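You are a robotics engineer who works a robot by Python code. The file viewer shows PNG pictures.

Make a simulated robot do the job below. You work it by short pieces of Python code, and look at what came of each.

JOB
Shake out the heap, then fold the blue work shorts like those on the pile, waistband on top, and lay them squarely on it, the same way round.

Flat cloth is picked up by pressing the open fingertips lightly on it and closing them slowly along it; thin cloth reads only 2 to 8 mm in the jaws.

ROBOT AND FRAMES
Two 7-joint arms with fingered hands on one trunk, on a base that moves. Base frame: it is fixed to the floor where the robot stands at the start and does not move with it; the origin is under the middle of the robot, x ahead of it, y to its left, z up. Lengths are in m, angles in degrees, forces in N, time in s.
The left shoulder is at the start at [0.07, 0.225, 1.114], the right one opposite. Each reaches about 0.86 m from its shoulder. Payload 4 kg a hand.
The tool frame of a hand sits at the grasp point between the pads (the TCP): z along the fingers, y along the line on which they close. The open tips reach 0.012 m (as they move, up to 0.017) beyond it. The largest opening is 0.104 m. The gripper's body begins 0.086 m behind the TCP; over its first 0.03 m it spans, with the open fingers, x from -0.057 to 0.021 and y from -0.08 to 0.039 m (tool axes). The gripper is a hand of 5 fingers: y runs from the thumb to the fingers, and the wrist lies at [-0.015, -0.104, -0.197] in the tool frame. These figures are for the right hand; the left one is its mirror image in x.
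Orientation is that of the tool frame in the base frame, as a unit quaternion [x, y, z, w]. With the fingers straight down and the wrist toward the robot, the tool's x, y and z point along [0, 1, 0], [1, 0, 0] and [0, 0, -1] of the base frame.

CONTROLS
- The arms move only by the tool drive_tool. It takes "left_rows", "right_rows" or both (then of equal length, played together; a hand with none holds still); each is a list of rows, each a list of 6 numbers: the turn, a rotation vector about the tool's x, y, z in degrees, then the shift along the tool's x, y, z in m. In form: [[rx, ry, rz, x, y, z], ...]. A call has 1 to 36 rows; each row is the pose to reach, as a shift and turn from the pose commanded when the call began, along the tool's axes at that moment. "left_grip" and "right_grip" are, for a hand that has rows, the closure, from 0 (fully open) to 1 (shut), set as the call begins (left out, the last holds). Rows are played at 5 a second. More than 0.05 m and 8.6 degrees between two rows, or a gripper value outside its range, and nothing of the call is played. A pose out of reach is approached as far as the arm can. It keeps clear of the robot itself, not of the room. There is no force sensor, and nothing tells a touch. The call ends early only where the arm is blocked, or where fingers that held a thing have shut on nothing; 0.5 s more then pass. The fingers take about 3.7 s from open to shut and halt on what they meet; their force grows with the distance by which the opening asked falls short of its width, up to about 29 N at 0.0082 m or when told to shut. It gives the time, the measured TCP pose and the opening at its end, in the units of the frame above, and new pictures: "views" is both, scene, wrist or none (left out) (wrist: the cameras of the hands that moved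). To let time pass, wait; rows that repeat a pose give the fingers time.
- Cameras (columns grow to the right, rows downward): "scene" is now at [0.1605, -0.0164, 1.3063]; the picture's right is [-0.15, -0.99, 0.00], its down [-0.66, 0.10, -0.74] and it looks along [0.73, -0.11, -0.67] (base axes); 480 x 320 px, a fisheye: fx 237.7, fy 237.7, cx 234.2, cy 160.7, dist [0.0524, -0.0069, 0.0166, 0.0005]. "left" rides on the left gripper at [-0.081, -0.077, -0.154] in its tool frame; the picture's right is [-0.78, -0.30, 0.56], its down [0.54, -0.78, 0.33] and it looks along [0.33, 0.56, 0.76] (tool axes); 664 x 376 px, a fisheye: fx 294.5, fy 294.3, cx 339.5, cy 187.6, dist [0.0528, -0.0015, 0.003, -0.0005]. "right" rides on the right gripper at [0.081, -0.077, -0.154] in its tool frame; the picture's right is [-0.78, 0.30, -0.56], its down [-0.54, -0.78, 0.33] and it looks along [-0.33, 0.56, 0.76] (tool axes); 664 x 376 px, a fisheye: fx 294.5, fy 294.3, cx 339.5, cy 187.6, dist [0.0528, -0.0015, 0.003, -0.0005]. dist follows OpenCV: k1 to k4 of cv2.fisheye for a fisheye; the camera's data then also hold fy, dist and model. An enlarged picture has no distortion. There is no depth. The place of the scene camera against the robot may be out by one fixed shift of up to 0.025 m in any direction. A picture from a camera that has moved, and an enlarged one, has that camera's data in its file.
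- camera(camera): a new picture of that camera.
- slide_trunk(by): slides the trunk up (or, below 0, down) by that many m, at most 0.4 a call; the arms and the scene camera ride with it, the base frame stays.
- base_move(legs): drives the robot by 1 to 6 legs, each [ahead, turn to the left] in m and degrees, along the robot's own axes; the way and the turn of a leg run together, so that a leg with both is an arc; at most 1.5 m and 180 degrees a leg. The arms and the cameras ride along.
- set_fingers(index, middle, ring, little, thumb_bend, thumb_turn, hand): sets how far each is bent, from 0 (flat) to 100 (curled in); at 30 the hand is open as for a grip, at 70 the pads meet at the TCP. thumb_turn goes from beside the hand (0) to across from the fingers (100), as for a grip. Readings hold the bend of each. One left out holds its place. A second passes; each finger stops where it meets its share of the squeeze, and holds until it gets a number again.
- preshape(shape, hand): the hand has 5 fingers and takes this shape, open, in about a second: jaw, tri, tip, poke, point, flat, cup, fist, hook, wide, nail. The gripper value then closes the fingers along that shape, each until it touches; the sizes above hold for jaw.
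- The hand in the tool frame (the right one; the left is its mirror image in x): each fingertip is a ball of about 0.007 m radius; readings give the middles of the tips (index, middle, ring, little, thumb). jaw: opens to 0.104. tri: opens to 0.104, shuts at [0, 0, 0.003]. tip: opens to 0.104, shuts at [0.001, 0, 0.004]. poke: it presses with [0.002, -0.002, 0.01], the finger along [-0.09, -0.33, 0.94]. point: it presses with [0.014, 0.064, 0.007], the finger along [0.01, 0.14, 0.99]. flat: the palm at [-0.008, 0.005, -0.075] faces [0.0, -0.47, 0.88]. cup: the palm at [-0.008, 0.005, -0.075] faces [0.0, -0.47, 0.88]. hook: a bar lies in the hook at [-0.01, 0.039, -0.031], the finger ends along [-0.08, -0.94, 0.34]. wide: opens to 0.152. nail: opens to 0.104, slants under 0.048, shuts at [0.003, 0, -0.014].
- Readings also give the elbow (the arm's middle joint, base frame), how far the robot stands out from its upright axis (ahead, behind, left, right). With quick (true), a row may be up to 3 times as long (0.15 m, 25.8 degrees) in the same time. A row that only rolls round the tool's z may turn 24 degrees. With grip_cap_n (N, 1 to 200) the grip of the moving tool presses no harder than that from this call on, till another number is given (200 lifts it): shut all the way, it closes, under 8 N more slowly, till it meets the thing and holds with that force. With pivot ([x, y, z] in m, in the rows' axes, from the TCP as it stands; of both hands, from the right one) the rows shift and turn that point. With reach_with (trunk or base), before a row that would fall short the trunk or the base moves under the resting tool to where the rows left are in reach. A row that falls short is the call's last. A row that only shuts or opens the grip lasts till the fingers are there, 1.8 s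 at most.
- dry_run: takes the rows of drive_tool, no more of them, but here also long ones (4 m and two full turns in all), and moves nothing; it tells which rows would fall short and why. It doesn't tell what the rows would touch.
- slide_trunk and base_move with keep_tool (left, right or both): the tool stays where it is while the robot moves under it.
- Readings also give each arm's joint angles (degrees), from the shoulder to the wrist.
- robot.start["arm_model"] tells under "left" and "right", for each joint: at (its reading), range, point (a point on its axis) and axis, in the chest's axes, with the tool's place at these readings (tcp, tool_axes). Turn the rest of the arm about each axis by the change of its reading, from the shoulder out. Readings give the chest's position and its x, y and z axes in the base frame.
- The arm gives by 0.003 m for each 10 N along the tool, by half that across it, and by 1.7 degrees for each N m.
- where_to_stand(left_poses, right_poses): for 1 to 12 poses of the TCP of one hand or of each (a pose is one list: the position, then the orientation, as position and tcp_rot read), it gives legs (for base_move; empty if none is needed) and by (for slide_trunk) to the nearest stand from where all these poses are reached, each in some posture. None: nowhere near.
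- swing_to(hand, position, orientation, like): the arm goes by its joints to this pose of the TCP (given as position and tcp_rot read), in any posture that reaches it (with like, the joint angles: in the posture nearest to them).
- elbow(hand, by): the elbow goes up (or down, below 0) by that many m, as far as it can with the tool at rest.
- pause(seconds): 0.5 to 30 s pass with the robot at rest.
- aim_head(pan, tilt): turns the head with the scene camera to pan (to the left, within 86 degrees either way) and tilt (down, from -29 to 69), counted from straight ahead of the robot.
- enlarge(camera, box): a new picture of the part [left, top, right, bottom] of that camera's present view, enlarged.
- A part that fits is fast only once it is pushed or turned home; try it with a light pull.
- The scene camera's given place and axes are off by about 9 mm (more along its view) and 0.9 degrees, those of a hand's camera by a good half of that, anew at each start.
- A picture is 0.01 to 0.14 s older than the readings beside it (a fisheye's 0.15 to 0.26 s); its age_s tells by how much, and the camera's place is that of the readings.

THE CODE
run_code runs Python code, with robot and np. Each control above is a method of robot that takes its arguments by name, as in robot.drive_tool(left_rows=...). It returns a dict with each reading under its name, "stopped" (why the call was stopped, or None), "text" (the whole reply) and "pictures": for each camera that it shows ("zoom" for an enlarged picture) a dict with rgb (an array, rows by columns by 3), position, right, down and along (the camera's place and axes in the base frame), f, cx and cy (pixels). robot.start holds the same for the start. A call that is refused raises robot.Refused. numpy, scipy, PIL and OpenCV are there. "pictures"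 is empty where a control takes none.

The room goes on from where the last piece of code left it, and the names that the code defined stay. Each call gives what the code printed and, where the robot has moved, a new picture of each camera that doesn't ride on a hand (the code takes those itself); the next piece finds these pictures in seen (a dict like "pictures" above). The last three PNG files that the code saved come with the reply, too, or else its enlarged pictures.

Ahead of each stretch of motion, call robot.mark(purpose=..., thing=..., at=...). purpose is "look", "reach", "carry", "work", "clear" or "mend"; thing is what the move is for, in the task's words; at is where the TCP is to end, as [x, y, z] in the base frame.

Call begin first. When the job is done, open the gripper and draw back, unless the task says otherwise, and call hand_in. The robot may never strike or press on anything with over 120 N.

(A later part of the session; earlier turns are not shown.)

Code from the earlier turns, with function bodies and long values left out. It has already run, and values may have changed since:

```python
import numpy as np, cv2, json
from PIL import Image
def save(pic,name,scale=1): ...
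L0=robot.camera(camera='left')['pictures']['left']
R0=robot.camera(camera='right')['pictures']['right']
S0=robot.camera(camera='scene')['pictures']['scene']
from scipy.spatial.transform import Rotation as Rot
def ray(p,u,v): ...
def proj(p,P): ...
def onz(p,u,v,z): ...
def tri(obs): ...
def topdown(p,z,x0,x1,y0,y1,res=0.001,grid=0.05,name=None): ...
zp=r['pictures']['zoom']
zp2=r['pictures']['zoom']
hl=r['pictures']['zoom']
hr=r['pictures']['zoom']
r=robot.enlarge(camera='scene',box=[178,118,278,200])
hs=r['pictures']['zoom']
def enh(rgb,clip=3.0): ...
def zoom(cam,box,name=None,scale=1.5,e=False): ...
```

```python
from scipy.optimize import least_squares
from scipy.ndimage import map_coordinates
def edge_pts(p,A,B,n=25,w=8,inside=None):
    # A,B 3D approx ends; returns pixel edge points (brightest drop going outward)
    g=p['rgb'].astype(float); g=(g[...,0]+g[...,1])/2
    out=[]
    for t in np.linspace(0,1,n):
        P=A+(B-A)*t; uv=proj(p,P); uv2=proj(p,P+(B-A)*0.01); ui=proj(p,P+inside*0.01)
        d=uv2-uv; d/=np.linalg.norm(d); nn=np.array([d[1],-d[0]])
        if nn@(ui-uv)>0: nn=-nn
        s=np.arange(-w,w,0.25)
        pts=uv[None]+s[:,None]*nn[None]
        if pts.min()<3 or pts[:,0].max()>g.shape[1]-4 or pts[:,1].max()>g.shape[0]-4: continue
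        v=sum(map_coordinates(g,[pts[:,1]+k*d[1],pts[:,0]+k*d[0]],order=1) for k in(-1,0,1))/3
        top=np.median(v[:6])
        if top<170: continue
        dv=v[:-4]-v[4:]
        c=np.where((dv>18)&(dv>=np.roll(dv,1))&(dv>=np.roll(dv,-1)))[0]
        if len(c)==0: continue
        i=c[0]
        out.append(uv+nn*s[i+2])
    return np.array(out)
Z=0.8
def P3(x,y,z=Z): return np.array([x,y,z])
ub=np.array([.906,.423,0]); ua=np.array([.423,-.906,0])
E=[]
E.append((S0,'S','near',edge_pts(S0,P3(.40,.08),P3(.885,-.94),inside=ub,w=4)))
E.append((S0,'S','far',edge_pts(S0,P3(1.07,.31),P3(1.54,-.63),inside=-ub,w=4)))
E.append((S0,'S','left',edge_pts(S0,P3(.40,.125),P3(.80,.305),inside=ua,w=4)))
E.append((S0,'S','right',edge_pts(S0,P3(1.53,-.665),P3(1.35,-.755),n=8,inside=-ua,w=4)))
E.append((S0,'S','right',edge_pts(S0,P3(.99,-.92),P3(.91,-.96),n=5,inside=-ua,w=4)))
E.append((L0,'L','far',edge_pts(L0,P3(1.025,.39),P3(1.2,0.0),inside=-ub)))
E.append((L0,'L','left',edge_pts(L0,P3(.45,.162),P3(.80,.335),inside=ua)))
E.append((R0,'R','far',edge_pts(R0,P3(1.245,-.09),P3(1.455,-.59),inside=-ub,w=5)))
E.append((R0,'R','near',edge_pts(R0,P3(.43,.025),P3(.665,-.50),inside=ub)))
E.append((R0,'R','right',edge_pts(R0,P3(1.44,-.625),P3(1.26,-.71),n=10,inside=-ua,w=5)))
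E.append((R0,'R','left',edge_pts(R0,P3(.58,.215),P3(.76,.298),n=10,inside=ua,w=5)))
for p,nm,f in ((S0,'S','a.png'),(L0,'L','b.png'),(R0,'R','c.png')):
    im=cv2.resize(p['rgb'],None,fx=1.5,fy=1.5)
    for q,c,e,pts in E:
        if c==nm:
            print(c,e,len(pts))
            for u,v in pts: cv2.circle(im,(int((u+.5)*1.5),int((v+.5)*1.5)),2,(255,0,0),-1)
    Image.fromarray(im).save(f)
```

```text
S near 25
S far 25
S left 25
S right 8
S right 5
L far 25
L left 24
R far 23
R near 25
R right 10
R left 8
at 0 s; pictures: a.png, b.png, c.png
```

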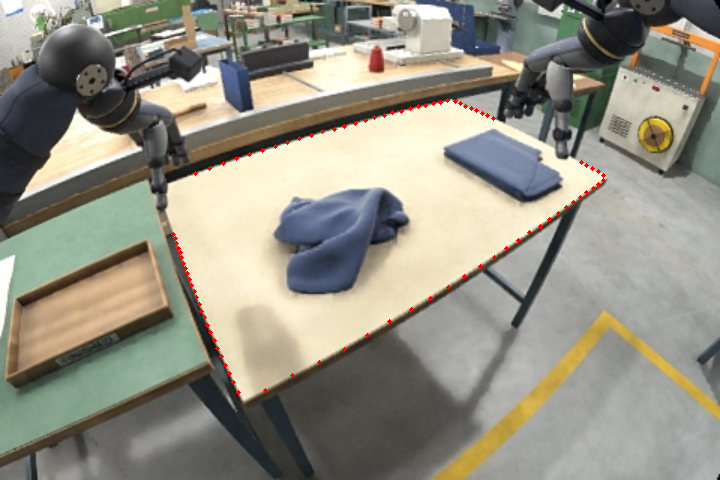

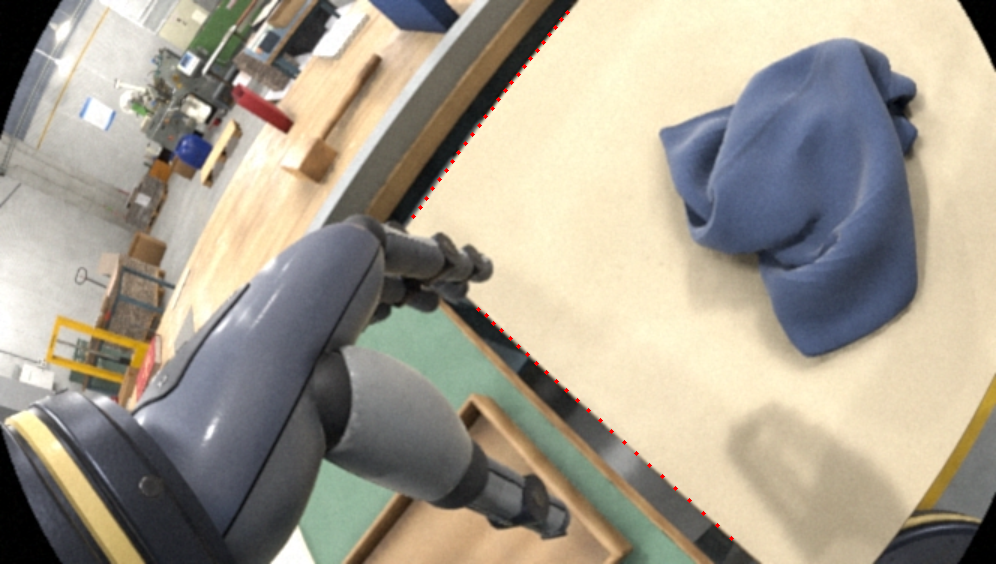

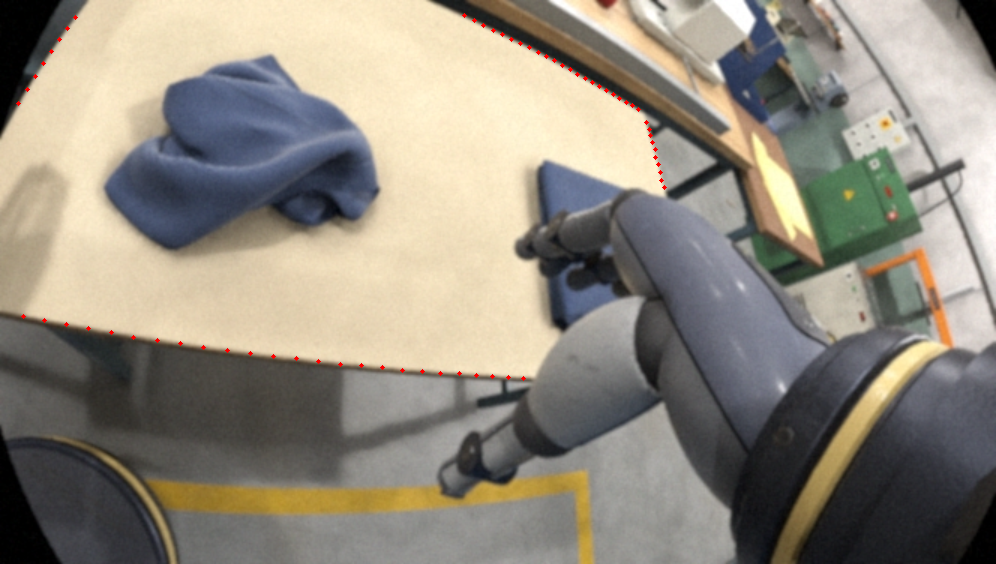

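```python
CAL={'S':np.zeros(6),'L':np.zeros(6),'R':np.zeros(6)}
def cor(p,c,cal=None):
    x=(cal or CAL)[c]
    M=np.stack([p['right'],p['down'],p['along']],1).astype(float)
    M2=M@Rot.from_rotvec(x[:3]).as_matrix()
    q=dict(p); q['right'],q['down'],q['along']=M2[:,0],M2[:,1],M2[:,2]; q['position']=np.array(p['position'])+M@x[3:]
    return q
PTS=[[(hl,'L',52/1.5,475/1.5),(hr,'R',682/1.5,364/1.5),(hs,'S',183/2,218/2)],
     [(hl,'L',385/1.5,918/1.5),(hr,'R',190/1.5,630/1.5),(hs,'S',153/2,803/2)]]
def rays(p,pts): return np.array([ray(p,u,v) for u,v in pts])
def camrays(p,pts):
    M=np.stack([p['right'],p['down'],p['along']],1); return rays(p,pts)@M
EC=[(p,c,e,camrays(p,pts)) for p,c,e,pts in E]
KNOWN=[]
def resid(x):
    cal={'S':x[0:6],'L':x[6:12],'R':x[12:18]}
    ox,oy,th,W,D,z=x[18:24]
    b=np.array([np.cos(th),np.sin(th),0]); a=np.array([np.sin(th),-np.cos(th),0]); O=np.array([ox,oy,z])
    r=[]
    for p,c,e,cr in EC:
        q=cor(p,c,cal); M=np.stack([q['right'],q['down'],q['along']],1); d=cr@M.T
        P0,dirn={'near':(O,a),'far':(O+D*b,a),'left':(O,b),'right':(O+W*a,b)}[e]
        n=np.cross(P0-q['position'],dirn); n/=np.linalg.norm(n)
        r+=list(d@n/0.0015/np.sqrt(max(len(d)/4,1)))
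    for i,obs in enumerate(PTS):
        X=x[24+3*i:27+3*i]
        for p,c,u,v in obs:
            r+=list((proj(cor(p,c,cal),X)-[u,v])/p['f']/0.003)
    for p,c,u,v,X,sg in KNOWN:
        r+=list((proj(cor(p,c,cal),X)-[u,v])/p['f']/sg)
    r+=list(x[0:3]/np.radians(0.6))+list(x[3:6]/0.011)
    for k in (6,12): r+=list(x[k:k+3]/np.radians(0.35))+list(x[k+3:k+6]/0.0035)
    return np.array(r)
def solve():
    global TB
    x0=np.r_[np.zeros(18),.383,.116,np.radians(25),1.19,.7,.8,np.concatenate([tri([(p,u,v) for p,c,u,v in o])[0] for o in PTS])]
    s=least_squares(resid,x0,loss='soft_l1'); x=s.x
    cov=np.linalg.inv(s.jac.T@s.jac); sd=np.sqrt(np.diag(cov))
    for k,c in enumerate('SLR'):
        CAL[c]=x[6*k:6*k+6]; print(c,np.degrees(x[6*k:6*k+3]).round(2),x[6*k+3:6*k+6].round(4))
    TB=x[18:24]; print('table',TB.round(4),np.degrees(TB[2]),sd[18:24].round(4)); print(x[24:].reshape(-1,3).round(4),s.cost)
    return x
x=solve()
```

```text
S [ 0.11 -0.47  0.76] [-0.0016  0.0097  0.0124]
L [ 0.07  0.2  -0.16] [-0.0003 -0.0086  0.002 ]
R [ 0.23  0.46 -0.42] [-0.0011  0.0026 -0.0086]
table [0.3796 0.1188 0.4349 1.1305 0.6936 0.8058] 24.919864506306475 [0.0063 0.0055 0.0058 0.0301 0.0182 0.0123]
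[[0.8626 0.0236 0.8124]
 [0.576  0.0379 0.8171]] 12.0422161855324
at 0 s; pictures: none, as the robot has not moved
```

```python
def pose(r,h): return np.array(r[h+'_position']),Rot.from_quat(r[h+'_tcp_rot'])
def tips(r,h):
    p,R=pose(r,h); return p+R.apply(np.array(r[h+'_fingertips']))
def overlay(z,c,pts,name=None,scale=1.5,rad=0.007):
    q=cor(z,c) if c else z
    im=cv2.resize(z['rgb'],None,fx=scale,fy=scale,interpolation=cv2.INTER_CUBIC)
    for P in pts:
        u,v=proj(q,P); rr=rad*z['f']/((P-q['position'])@q['along'])*scale
        if abs(u)<3000 and abs(v)<3000:
            cv2.circle(im,(int((u+.5)*scale),int((v+.5)*scale)),max(int(rr),1),(255,0,0),1)
    if name: Image.fromarray(im).save(name)
    return im
st=robot.start
zsl=zoom('scene',[85,85,140,145]); zsr=zoom('scene',[330,55,390,115])
zl=zoom('left',[230,140,400,370]); zr=zoom('right',[280,130,420,345])
a=overlay(zsl,'S',tips(st,'left'),scale=2); b=overlay(zsr,'S',tips(st,'right'),scale=2)
Image.fromarray(np.hstack([a,b])).save('a.png')
overlay(zl,'L',tips(st,'left'),'b.png'); overlay(zr,'R',tips(st,'right'),'c.png');
```

```text
at 0 s; pictures: a.png, b.png, c.png
```

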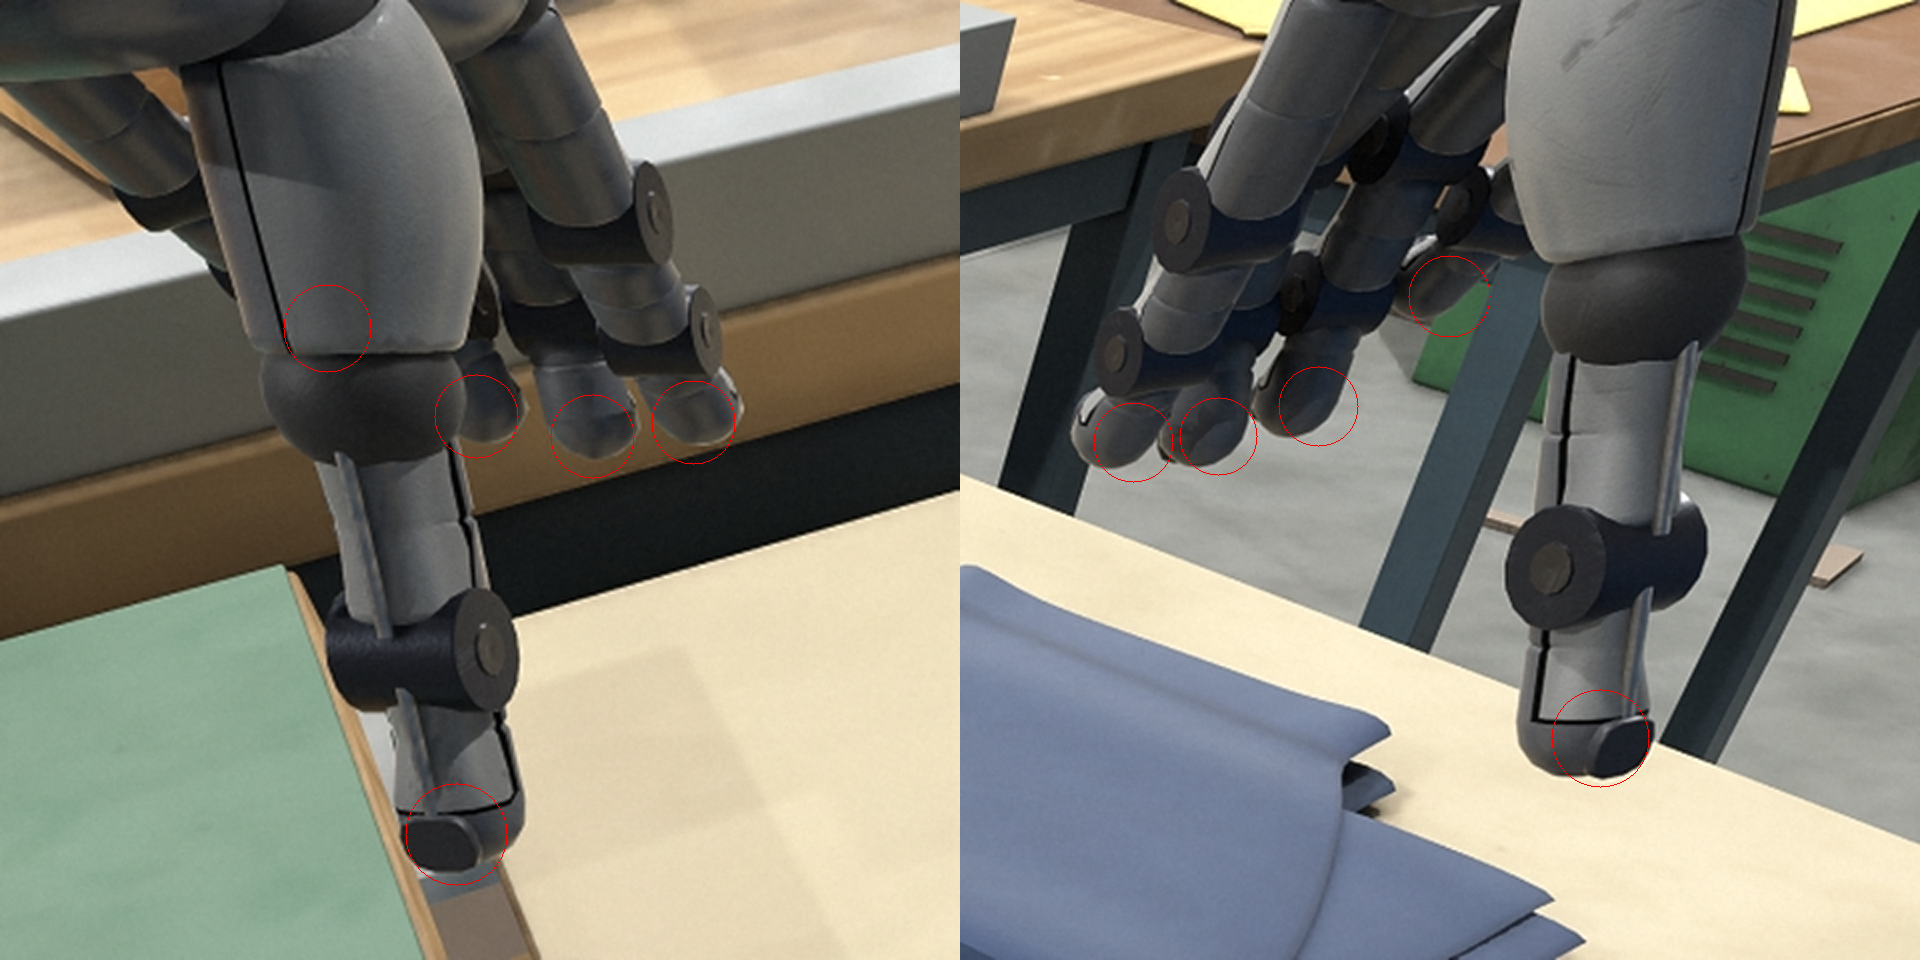

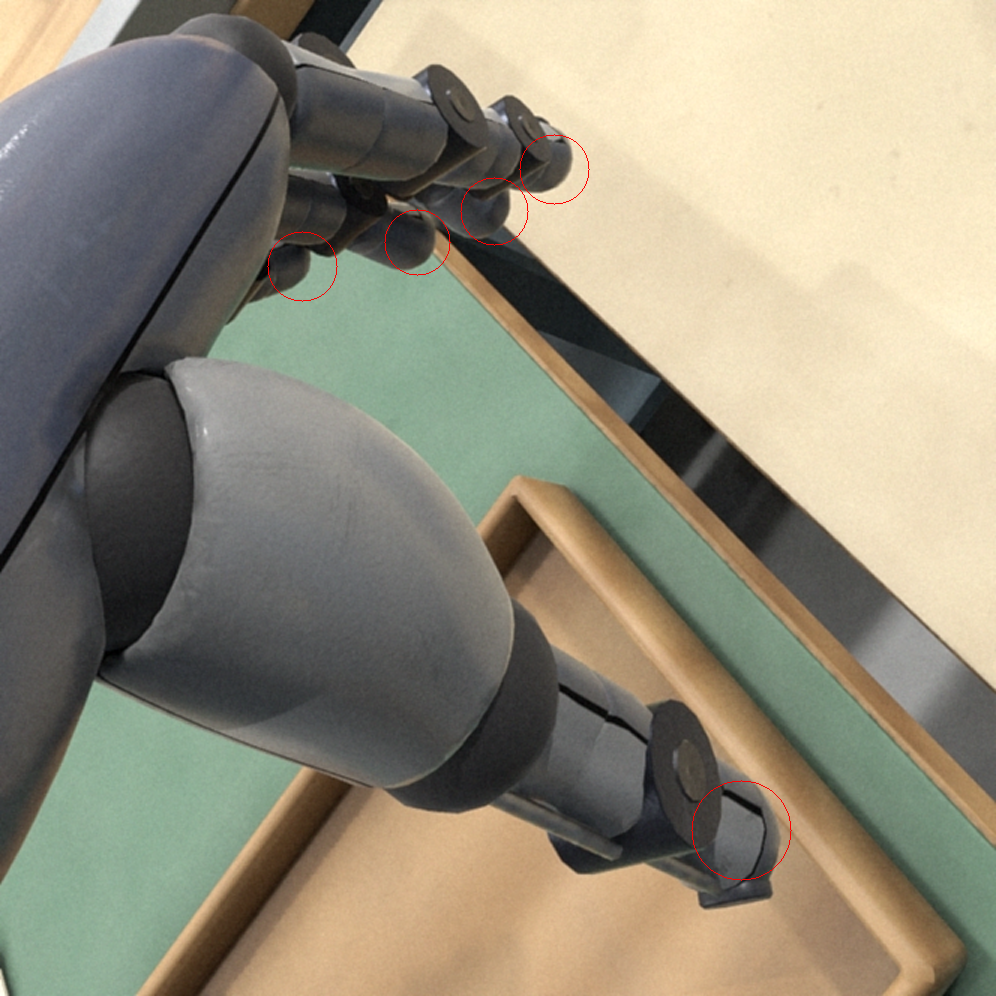

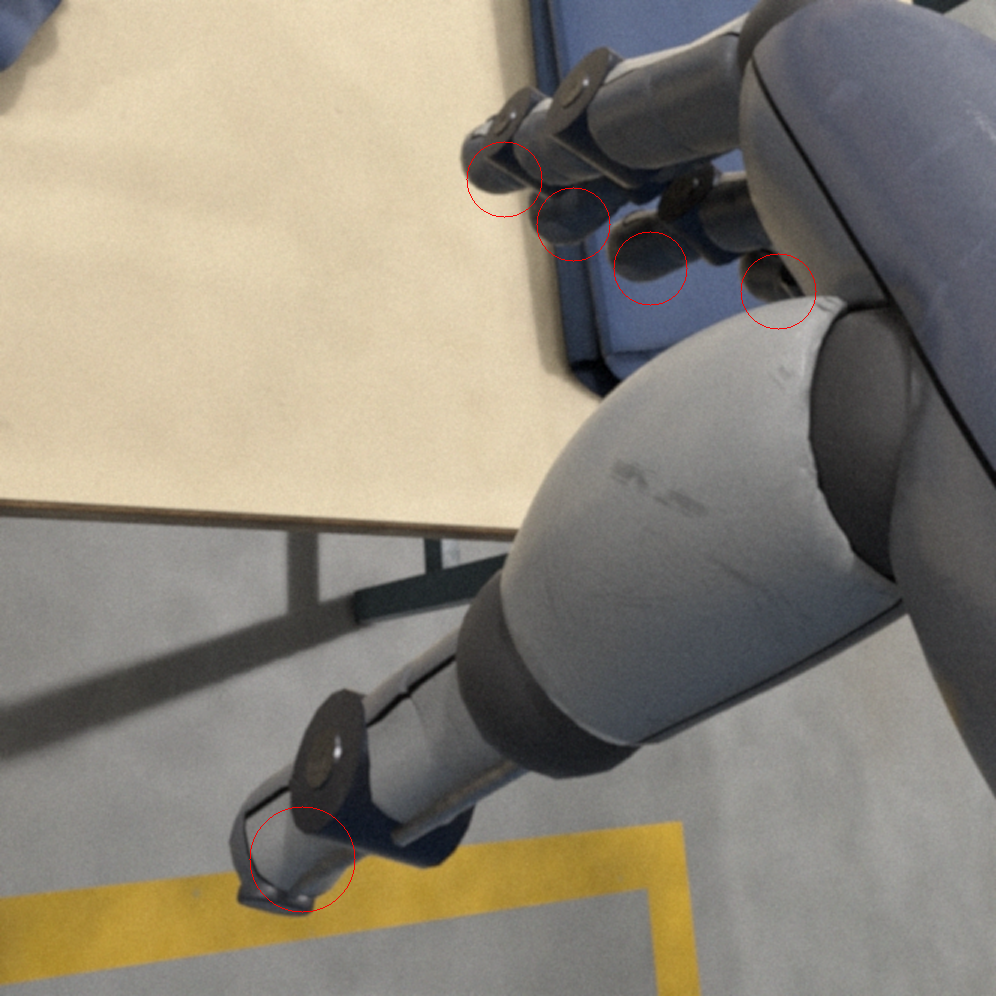

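```python
NT=np.array([[0.006,0.0585,0.003],[-0.011,0.059,0.004],[-0.028,0.0595,0],[-0.043,0.057,-0.019],[0,-0.0595,0.002]])
def ntips(r,h):
    p,R=pose(r,h); return p+R.apply(NT*([-1,1,1] if h=='left' else [1,1,1]))
KNOWN.clear()
for z,c,h,sc,obs,sg in ((zsl,'S','left',2,[(692,403),(588,413),(483,400),(462,828)],0.004),(zsr,'S','right',2,[(152,428),(245,425),(335,398),(624,730)],0.004),
   (zl,'L','left',1.5,[(540,160),(480,206),(405,238),(732,835)],0.007),(zr,'R','right',1.5,[(495,160),(563,212),(642,250),(280,845)],0.007)):
    T=ntips(st,h)[[0,1,2,4]]
    for (u,v),X in zip(obs,T): KNOWN.append((z,c,u/sc-.5,v/sc-.5,X,sg))
x=solve()
def set_table():
    global O,UA,UB,ZT,TH
    O=np.array([TB[0],TB[1],0]); TH=TB[2]; UB=np.array([np.cos(TH),np.sin(TH),0]); UA=np.array([np.sin(TH),-np.cos(TH),0]); ZT=TB[5]
set_table()
UZ=np.array([0,0,1.])
def W(a,b,z): return O+a*UA+b*UB+z*UZ      # table coords (a right, b away, z absolute) -> base
def T(P):
    P=np.asarray(P,float); return np.stack([(P-O)@UA,(P-O)@UB,P[...,2]],-1)
def Wd(v): return v[0]*UA+v[1]*UB+v[2]*UZ
def tview(p,c,z,a0,a1,b0,b1,res=0.001,grid=0.05,name=None,e=False,pts=()):
    q=cor(p,c) if c else p
    As=np.arange(a0,a1,res); Bs=np.arange(b1,b0,-res); B,A=np.meshgrid(Bs,As,indexing='ij')
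    P=O+A[...,None]*UA+B[...,None]*UB+z*UZ
    uv=proj(q,P).astype(np.float32)
    im=cv2.remap(np.ascontiguousarray(enh(p['rgb']) if e else p['rgb']),uv[...,0],uv[...,1],cv2.INTER_CUBIC)
    if grid:
        ov=im.copy()
        gb=np.arange(np.ceil(b0/grid)*grid,b1,grid); ga=np.arange(np.ceil(a0/grid)*grid,a1,grid)
        for b in gb: r=int(round((b1-b)/res)); cv2.line(ov,(0,r),(im.shape[1],r),(255,0,0),1)
        for a in ga: k=int(round((a-a0)/res)); cv2.line(ov,(k,0),(k,im.shape[0]),(255,0,0),1)
        im=cv2.addWeighted(im,0.78,ov,0.22,0)
        for b in gb: cv2.putText(im,'%.2f'%b,(2,int(round((b1-b)/res))-2),0,0.38,(220,0,0),1)
        for a in ga: cv2.putText(im,'%.2f'%a,(int(round((a-a0)/res))+2,11),0,0.38,(220,0,0),1)
    for a,b in pts: cv2.circle(im,(int((a-a0)/res),int((b1-b)/res)),4,(0,255,0),1)
    if name: Image.fromarray(im).save(name)
    return im
print(T(x[24:].reshape(-1,3)), T(np.zeros(3)))
tview(S0,'S',ZT,-0.1,1.25,-0.45,0.8,res=0.0014,grid=0.1,name='a.png')
tview(hl,'L',ZT+0.02,0.05,0.6,0.05,0.5,res=0.0006,name='b.png')
tview(zp,'S',ZT+0.03,0.7,1.15,0.0,0.45,res=0.0005,name='c.png');
# base rim
for z in (0.2,0.25,0.3,0.35): print(z,[np.linalg.norm(onz(cor(R0,'R'),u/1.5,v/1.5,z)[:2]).round(3) for u,v in ((50,436),(130,472),(175,550))])
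```

```text
S [ 0.08 -0.39  0.76] [-0.0007  0.0125  0.0101]
L [ 0.08  0.12 -0.11] [ 0.002  -0.0075  0.0039]
R [ 0.13  0.48 -0.45] [ 0.0007  0.005  -0.008 ]
table [0.3778 0.1189 0.4343 1.1417 0.6995 0.8001] 24.884081192936065 [0.0013 0.0017 0.0032 0.0099 0.0062 0.0038]
[[0.8657 0.0227 0.8061]
 [0.5762 0.0375 0.8112]] 14.486557141161533
[[0.29258416 0.40210675 0.80609647]
 [0.15738465 0.14571253 0.81119   ]] [-0.05106695 -0.39273779  0.        ]
0.2 [np.float64(0.27), np.float64(0.277), np.float64(0.277)]
0.25 [np.float64(0.271), np.float64(0.286), np.float64(0.285)]
0.3 [np.float64(0.273), np.float64(0.296), np.float64(0.293)]
0.35 [np.float64(0.276), np.float64(0.305), np.float64(0.302)]
at 0 s; pictures: a.png, b.png, c.png
```

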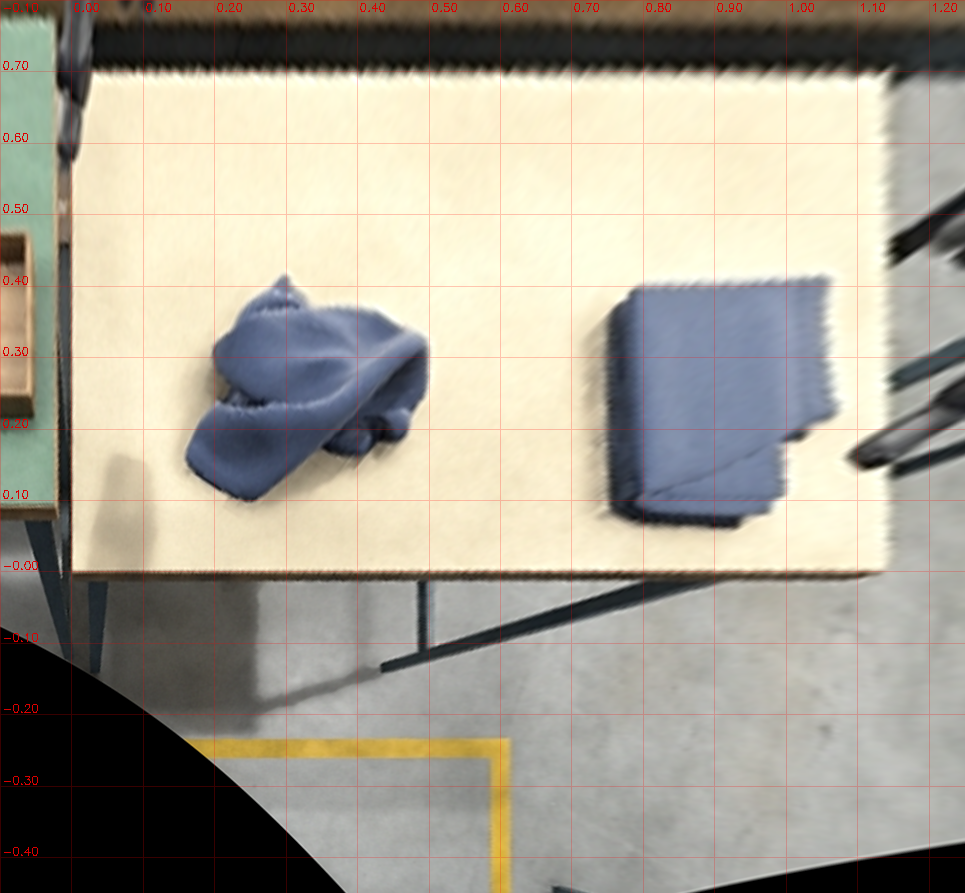

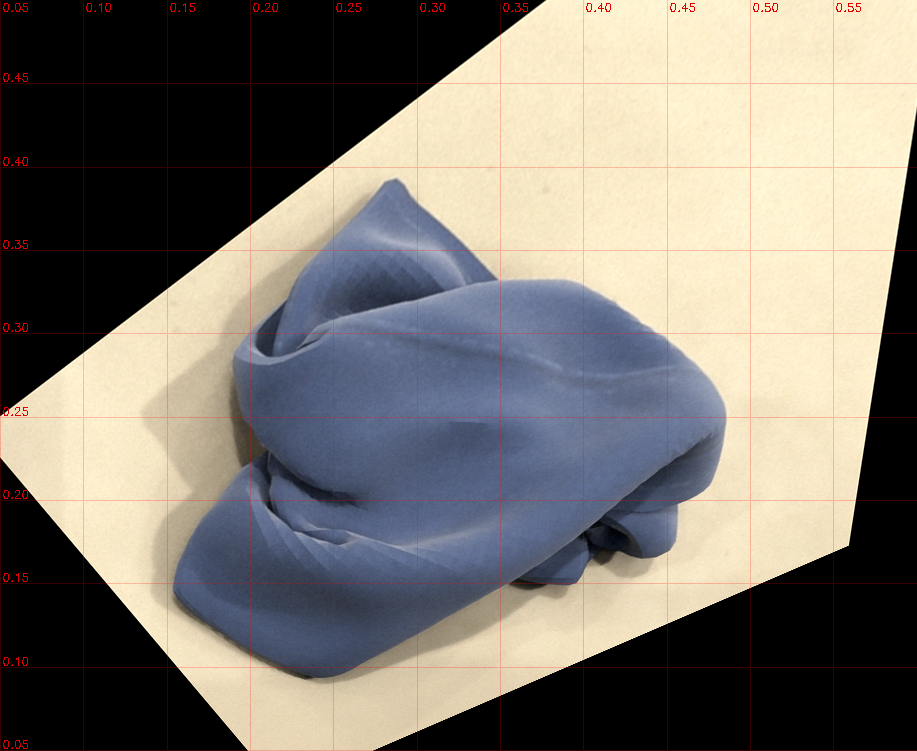

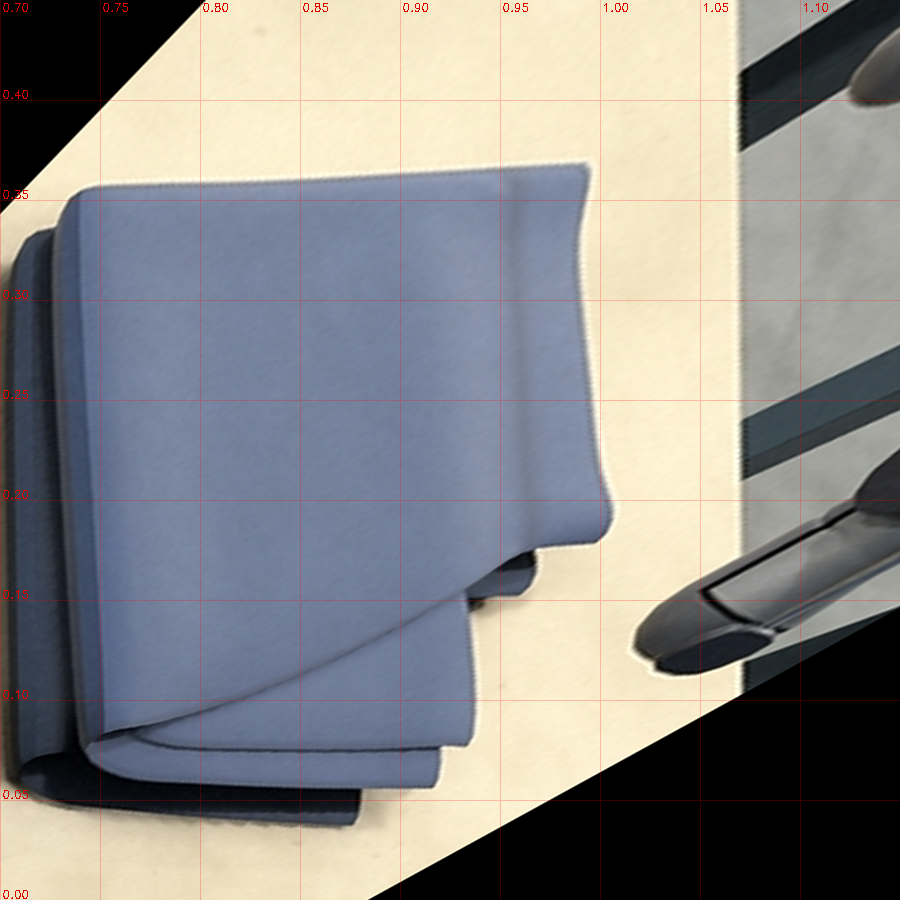

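```python
from scipy.spatial.transform import Slerp
from scipy.interpolate import PchipInterpolator, CubicSpline
AM=robot.start['arm_model']
def fk(h,q):
    m=AM[h]; p=np.array(m['tcp'],float); R=np.array(m['tool_axes'],float).T; el=np.array(m['point'][3],float)
    for i in range(6,-1,-1):
        Q=Rot.from_rotvec(np.array(m['axis'][i])/np.linalg.norm(m['axis'][i])*np.radians(q[i]-m['at'][i])).as_matrix(); c=np.array(m['point'][i])
        p=c+Q@(p-c); R=Q@R
        if i<3: el=c+Q@(el-c)
    return p,R,el
def ik(h,P,R,q0,stand,w=0.0005):
    # stand=(a,b,heading deg left of table normal, chest z)
    Rc=Rot.from_euler('z',TH+np.radians(stand[2])); C=W(stand[0],stand[1],stand[3])
    p=Rc.inv().apply(P-C); Rm=(Rc.inv()*R).as_matrix(); rg=np.array(AM[h]['range'])
    q0=np.clip(q0,rg[:,0]+2.1,rg[:,1]-2.1)
    def f(q):
        pp,RR,_=fk(h,q); return np.r_[(pp-p),0.2*Rot.from_matrix(RR@Rm.T).as_rotvec(),w*np.radians(q-q0)]
    s=least_squares(f,q0,bounds=(rg[:,0]+2,rg[:,1]-2),x_scale=30)
    r=f(s.x); return s.x,np.linalg.norm(r[:3]),np.degrees(np.linalg.norm(r[3:6])/0.2),T(C+Rc.apply(fk(h,s.x)[2]))
def ORI(yaw=0,pitch=0,roll=0):
    # fingers down; tool y heads 'yaw' deg left of table normal; pitch>0 swings the fingertips toward +y (forward); roll>0 swings tips toward tool x (left)
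    R0=Rot.from_matrix(np.array([[0,1,0],[1,0,0],[0,0,-1.]]).T)
    return Rot.from_euler('z',TH+np.radians(yaw))*R0*Rot.from_euler('x',-pitch,degrees=True)*Rot.from_euler('y',roll,degrees=True)
print(ORI(0,30,0).apply([0,0,1])@UB, ORI(0,0,30).apply([0,0,1])@UA)
CMD={}; LAST={'r':robot.start}
def sync(r,hands=('left','right')):
    LAST['r']=r
    for h in hands: CMD[h]=pose(r,h)
sync(robot.start)
def rows_of(h,poses):
    p0,R0=CMD[h]
    return [[float(v) for v in np.r_[np.degrees((R0.inv()*R).as_rotvec()),R0.inv().apply(p-p0)]] for p,R in poses]
def dense(h,wps,N=400,start=None):
    p0,R0=start or CMD[h]
    Ps=np.array([p0]+[w[0] for w in wps]); Rs=Rot.concatenate([R0]+[w[1] for w in wps])
    d=np.maximum(np.linalg.norm(np.diff(Ps,axis=0),axis=1),np.degrees((Rs[:-1].inv()*Rs[1:]).magnitude())*0.0058)+1e-5
    s=np.r_[0,np.cumsum(d)]; ss=np.linspace(0,s[-1],N)
    P=PchipInterpolator(s,Ps)(ss); R=Slerp(s,Rs)(ss)
    dd=np.maximum(np.linalg.norm(np.diff(P,axis=0),axis=1),np.degrees((R[:-1].inv()*R[1:]).magnitude())*0.0058)+1e-9
    return P,R,np.r_[0,np.cumsum(dd)]
def ease(n,k=2):
    v=np.ones(n)
    for i in range(min(k,n//2)): v[i]=v[-1-i]=(i+1)/(k+1)
    return np.cumsum(v)/v.sum()
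def plan(step=0.04,n=None,**hw):
    D={h:dense(h,w) for h,w in hw.items() if w}
    L=max(d[2][-1] for d in D.values())
    if n is None:
        n=1
        while np.diff(np.r_[0,ease(n)]).max()*L>step: n+=1
    out={}
    for h,(P,R,s) in D.items():
        t=np.minimum(ease(n)*s[-1],s[-1]); RR=Slerp(s,R)(t)
        out[h]=[(np.array([np.interp(ti,s,P[:,k]) for k in range(3)]),RR[i]) for i,ti in enumerate(t)]
    return out
def status(r=None):
    r=r or LAST['r']
    for h in ('left','right'):
        p,R=pose(r,h)
        print(h,'T',T(p).round(4),'err',(T(p)-T(CMD[h][0])).round(4),round(np.degrees((R.inv()*CMD[h][1]).magnitude()),1),'open',r[h+'_opening'],'q',r[h+'_joint angles'],'elb',T(r[h+'_elbow']).round(2))
    x,y,hd=r['robot x, y, heading']; print('t',r['clock'],'base',T([x,y,0])[:2].round(3),round(hd-np.degrees(TH),1),'chest z',r['chest position'][2],'stopped',r['stopped'])
def play(pl,show=True,**kw):
    a={h+'_rows':rows_of(h,ps) for h,ps in pl.items()}
    r=robot.drive_tool(**a,**kw); LAST['r']=r
    for h,ps in pl.items():
        CMD[h]=ps[-1]
    if show or r['stopped']: status(r)
    if r['stopped'] or 'short' in r['text']: print(r['text'][:600]); sync(r,pl.keys())
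    return r
def dry(pl):
    r=robot.dry_run(**{h+'_rows':rows_of(h,ps) for h,ps in pl.items()}); print(r['text'][:900]); return r
def mark(purpose,thing,P): robot.mark(purpose=purpose,thing=thing,at=[round(float(v),3) for v in P])
def legsim(a,b,hd,legs):
    for d,t in legs:
        for i in range(100):
            hd+=t/200; a+=-np.sin(np.radians(hd))*d/100; b+=np.cos(np.radians(hd))*d/100; hd+=t/200
    return a,b,hd
s=least_squares(lambda x:np.array(legsim(-0.051,-0.393,-24.88,[[0.05,x[0]],[x[1],0],[0.12,24.88-x[0]]])[:2])-[0.37,-0.27],[-60,0.3]); print(s.x)
stand=(0.37,-0.27,0,1.114)
ql=np.array(st['left_joint angles']); qr=np.array(st['right_joint angles'])
for P,R in ((W(.18,.15,.83),ORI(-33)),(W(.25,.2,1.2),ORI(-20,20)),(W(.13,.56,.83),ORI(0)),(W(.13,.58,.83),ORI(0,25))):
    q,e,er,el=ik('left',P,R,ql,stand); print(q.round(),round(e,4),round(er,1),el.round(2)); ql=q
# heights on the near flap
for o in ([(258,712),(375,522),(165,580)],[(712,815),(440,798),(535,812)],[(785,388),(835,755),(830,465)],[(812,255),(905,748),(908,360)],[(158,580),(470,385),(165,318)]):
    X,e=tri([(cor(hl,'L'),o[0][0]/1.5,o[0][1]/1.5),(cor(hr,'R'),o[1][0]/1.5,o[1][1]/1.5),(cor(hs,'S'),o[2][0]/2,o[2][1]/2)]); print(T(X).round(3),e)
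```

```text
0.5000000000000001 -0.5000000000000001
[-61.91561403   0.30730406]
[ 55.  69. -71. 134.  51. -57.  37.] 0.0 0.0 [-0.16 -0.09  1.04]
[103.  46. -54. 122.  75. -91.  54.] 0.0 0.0 [-0.08  0.03  1.18]
[ 81.   6. -72.   7.  71. -43.   2.] 0.0117 2.9 [0.13 0.13 1.07]
[ 69.  19. -65.  36.  34. -26.  35.] 0.0 0.0 [0.06 0.1  1.01]
[0.201 0.222 0.818] [0.0082, 0.0045, 0.004]
[0.246 0.092 0.801] [0.0013, 0.0017, 0.0023]
[0.405 0.153 0.809] [0.003, 0.0034, 0.0006]
[0.444 0.166 0.824] [0.0024, 0.0029, 0.002]
[0.228 0.274 0.87 ] [0.004, 0.0035, 0.0042]
at 0 s; pictures: none, as the robot has not moved
```

```python
mark('reach','the heap',W(0.19,0.32,1.05))
r=robot.base_move(legs=[[0.05,-61.9],[0.307,0],[0.12,86.8]]); sync(r); status(r)
r=robot.aim_head(pan=0,tilt=45); sync(r); print(r['text'])
S1=r['pictures']['scene']
L1=robot.camera(camera='left')['pictures']['left']; R1=robot.camera(camera='right')['pictures']['right']
save(L1,'a.png',1.5); save(R1,'b.png',1.5); save(S1,'c.png',2)
```

```text
left T [0.2194 0.3254 1.05  ] err [0. 0. 0.] 0.0 open 0.1036 q [83.6, 38.5, -56.9, 100.4, 58.2, -97.8, 49.9] elb [-0.03  0.08  1.1 ]
right T [0.6992 0.2325 1.118 ] err [0. 0. 0.] 0.0 open 0.1036 q [-14.1, 131.0, 27.4, 107.4, 108.0, -54.9, 38.9] elb [ 0.85 -0.15  1.33]
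t 9.0 base [ 0.371 -0.274] -2.3 chest z 1.1137 stopped None
clock: 10.1
left_position: [0.7653, 0.057, 1.0497]
left_tcp_rot: [0.556, 0.831, 0.0, 0.0]
left_opening: 0.1036
left_shape: jaw
left_bend: [30.0, 30.0, 30.0, 30.0, 30.0, 97.0]
left_fingertips: [[-0.0057, 0.0575, 0.0028], [0.0111, 0.0587, 0.0043], [0.028, 0.0601, -0.0003], [0.0427, 0.0569, -0.0188], [0.0003, -0.0591, 0.0018]]
left_joint angles: [83.6, 38.5, -56.9, 100.4, 58.2, -97.7, 49.9]
left_elbow: [0.438, 0.1811, 1.095]
right_position: [0.8829, -0.4174, 1.118]
right_tcp_rot: [0.555, 0.832, 0.001, -0.001]
right_opening: 0.1036
right_shape: jaw
right_bend: [30.0, 30.0, 30.0, 30.0, 30.0, 97.0]
right_fingertips: [[0.0059, 0.0577, 0.0031], [-0.0113, 0.0596, 0.0039], [-0.0275, 0.0582, -0.0008], [-0.0431, 0.0564, -0.0189], [0.0, -0.0588, 0.0014]]
right_joint angles: [-14.1, 131.0, 27.4, 107.4, 108.0, -54.9, 38.9]
right_elbow: [0.596, -0.712, 1.326]
trunk travel left (down, up): [-0.609, 0.331]
robot x, y, heading: [0.2857, -0.3327, 22.6]
stands out: [0.67, 0.27, 0.5, 0.55]
chest position: [0.2856, -0.3341, 1.1137]
chest axes: [[0.9235, 0.3837, -0.0002], [-0.3837, 0.9235, 0.0001], [0.0002, 0.0, 1.0]]
head pan, tilt: [0.1, 45.0]
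at 10 s; pictures: scene, a.png, b.png, c.png
```

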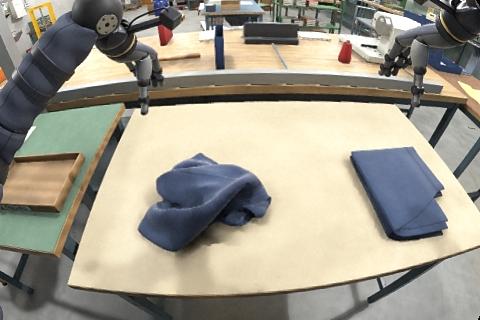

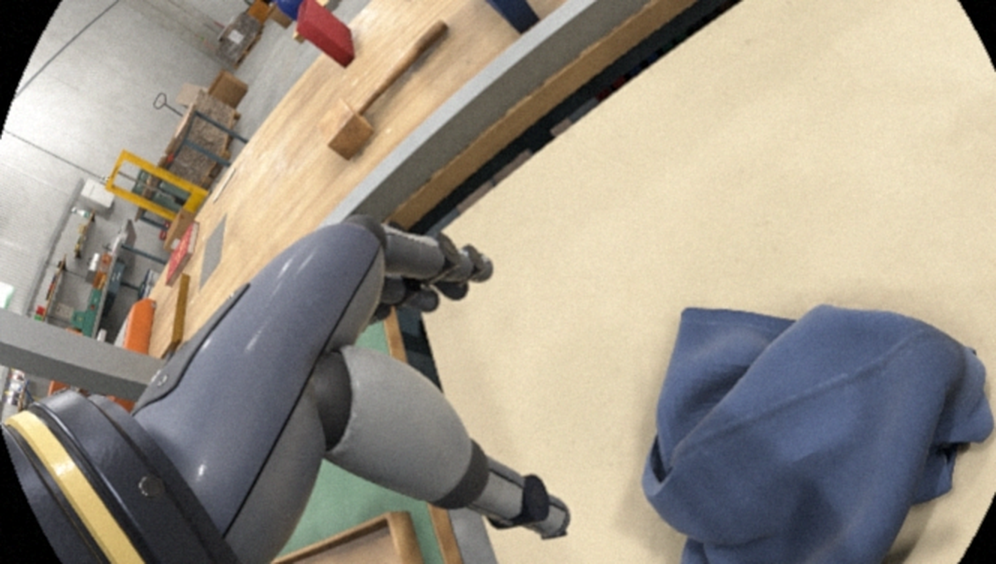

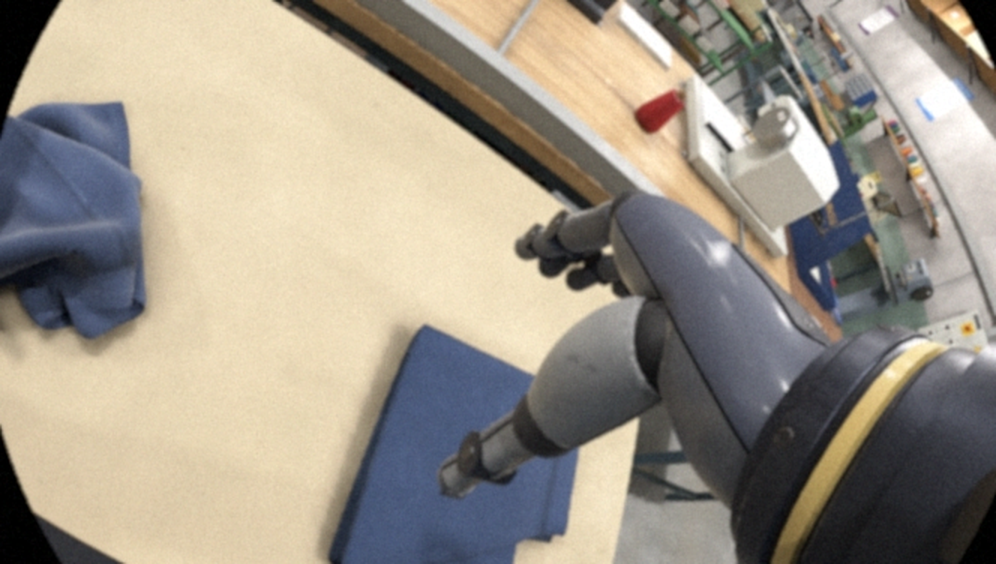

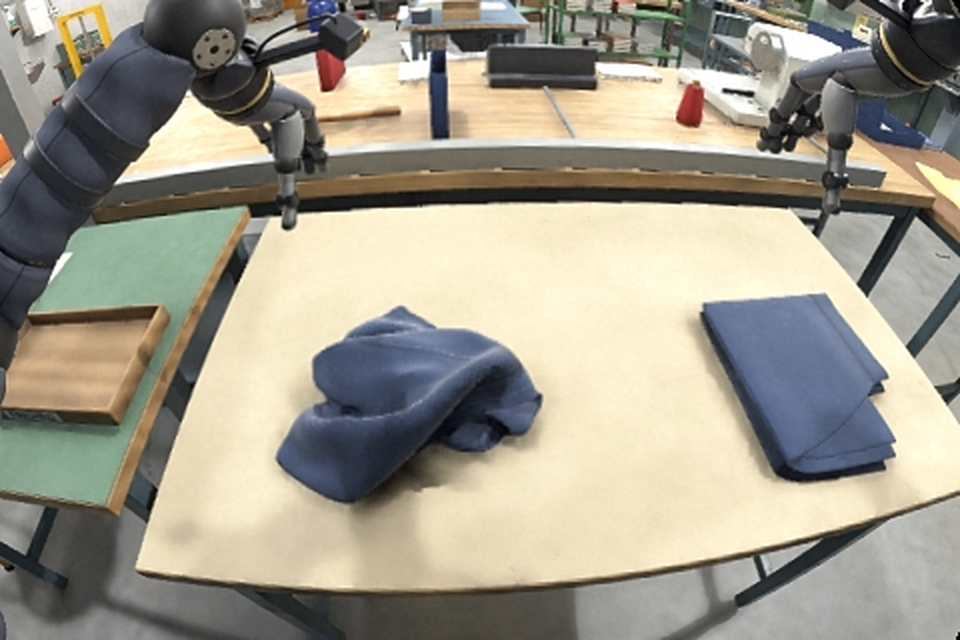

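```python
def add_edges(p,c,spec,w=4):
    q=cor(p,c); Wt,Dt=TB[3],TB[4]
    for e,s0,s1 in spec:
        A,B,ins={'near':(W(s0,0,ZT),W(s1,0,ZT),UB),'far':(W(s0,Dt,ZT),W(s1,Dt,ZT),-UB),'left':(W(0,s0,ZT),W(0,s1,ZT),UA),'right':(W(Wt,s0,ZT),W(Wt,s1,ZT),-UA)}[e]
        pts=edge_pts(q,A,B,inside=ins,w=w,n=15)
        print(c,e,len(pts))
        if len(pts)>2: EC.append((p,c,e,camrays(p,pts)))
add_edges(S1,'S',[('near',0.05,1.05),('far',0.1,1.1),('left',0.03,0.65),('right',0.15,0.65)])
add_edges(L1,'L',[('far',0.06,0.5)]); add_edges(R1,'R',[('far',0.4,0.9),('right',0.1,0.3)])
x=solve(); set_table()
h1=zoom('scene',[130,140,280,260],'a.png',2)
h2=zoom('scene',[205,165,280,235],'b.png',2,e=True)
p1=zoom('scene',[345,135,455,250],'c.png',2)
```

```text
S near 14
S far 15
S left 15
S right 15
L far 14
R far 14
R right 9
S [ 0.17 -0.13  0.85] [-0.0035  0.0126  0.0111]
L [ 0.24  0.23 -0.08] [ 0.0021 -0.0071  0.0041]
R [-0.04  0.63 -0.33] [ 0.0003  0.0043 -0.0098]
table [0.3783 0.1183 0.4317 1.1435 0.698  0.8016] 24.736275507561363 [0.0009 0.0011 0.0026 0.0036 0.0016 0.0015]
[[0.8654 0.0212 0.8073]
 [0.5761 0.0369 0.8128]] 23.01935848979672
at 10 s; pictures: a.png, b.png, c.png
```

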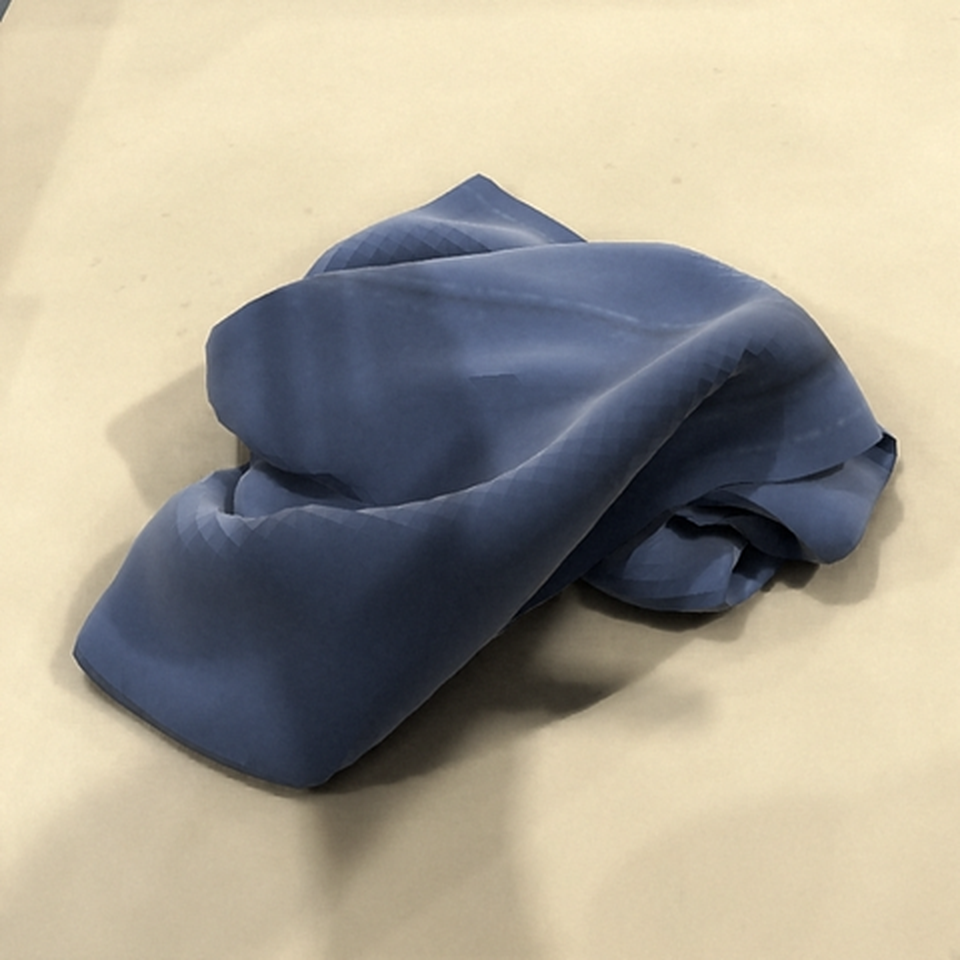

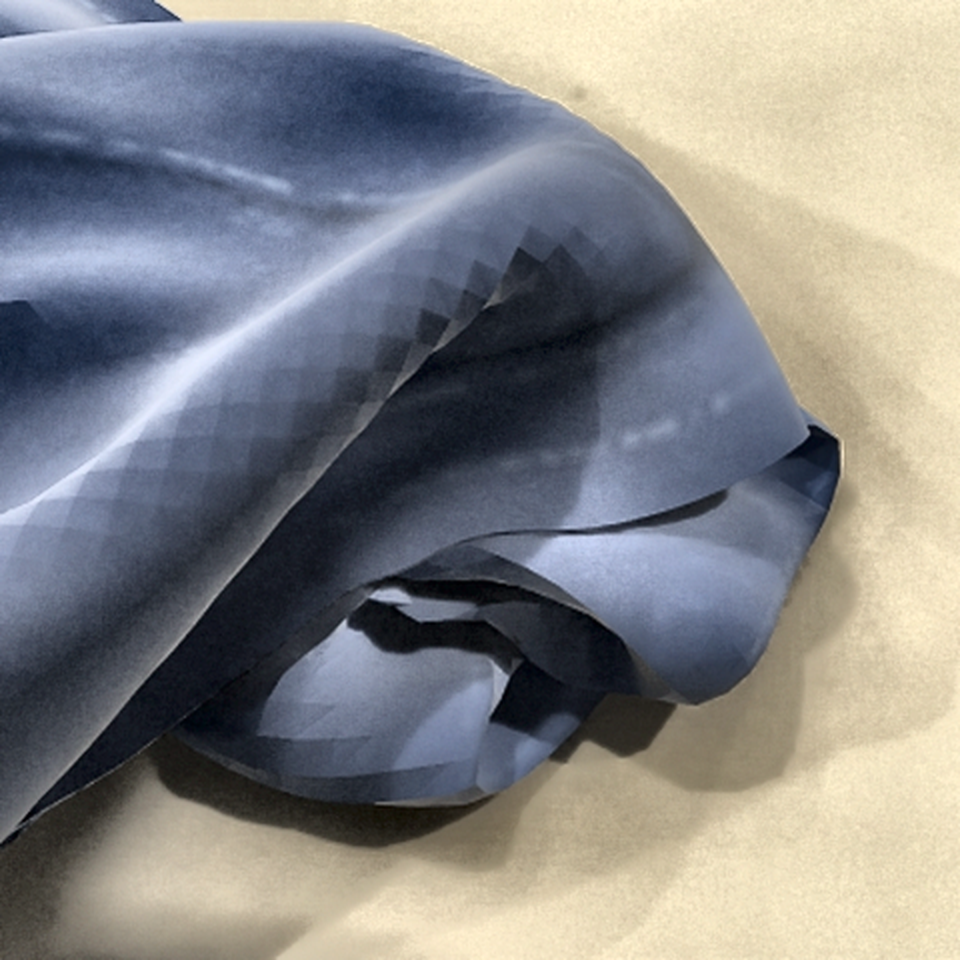

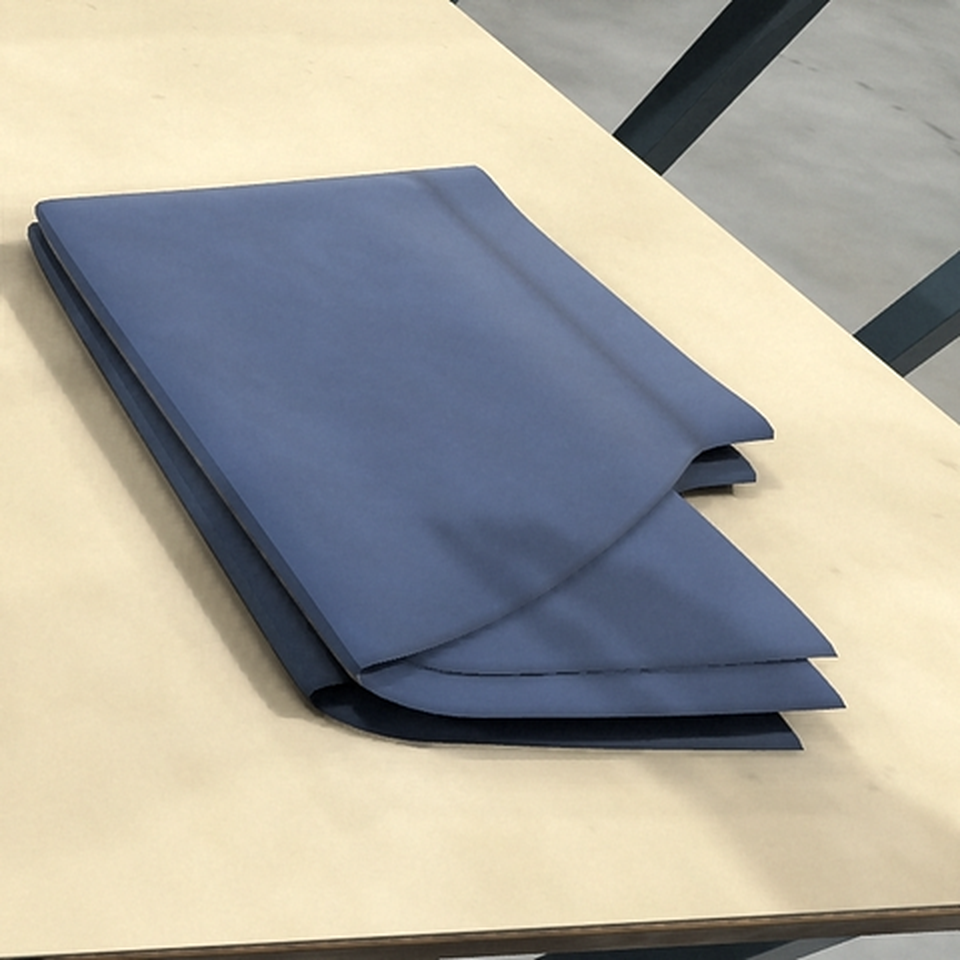

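```python
h3=zoom('left',[420,190,664,376],'a.png',1.5,e=True)
h4=zoom('right',[0,60,110,235],'b.png',1.5,e=True)
h5=zoom('left',[420,280,490,360],'c.png',1.5,e=True)
```

```text
at 10 s; pictures: a.png, b.png, c.png
```

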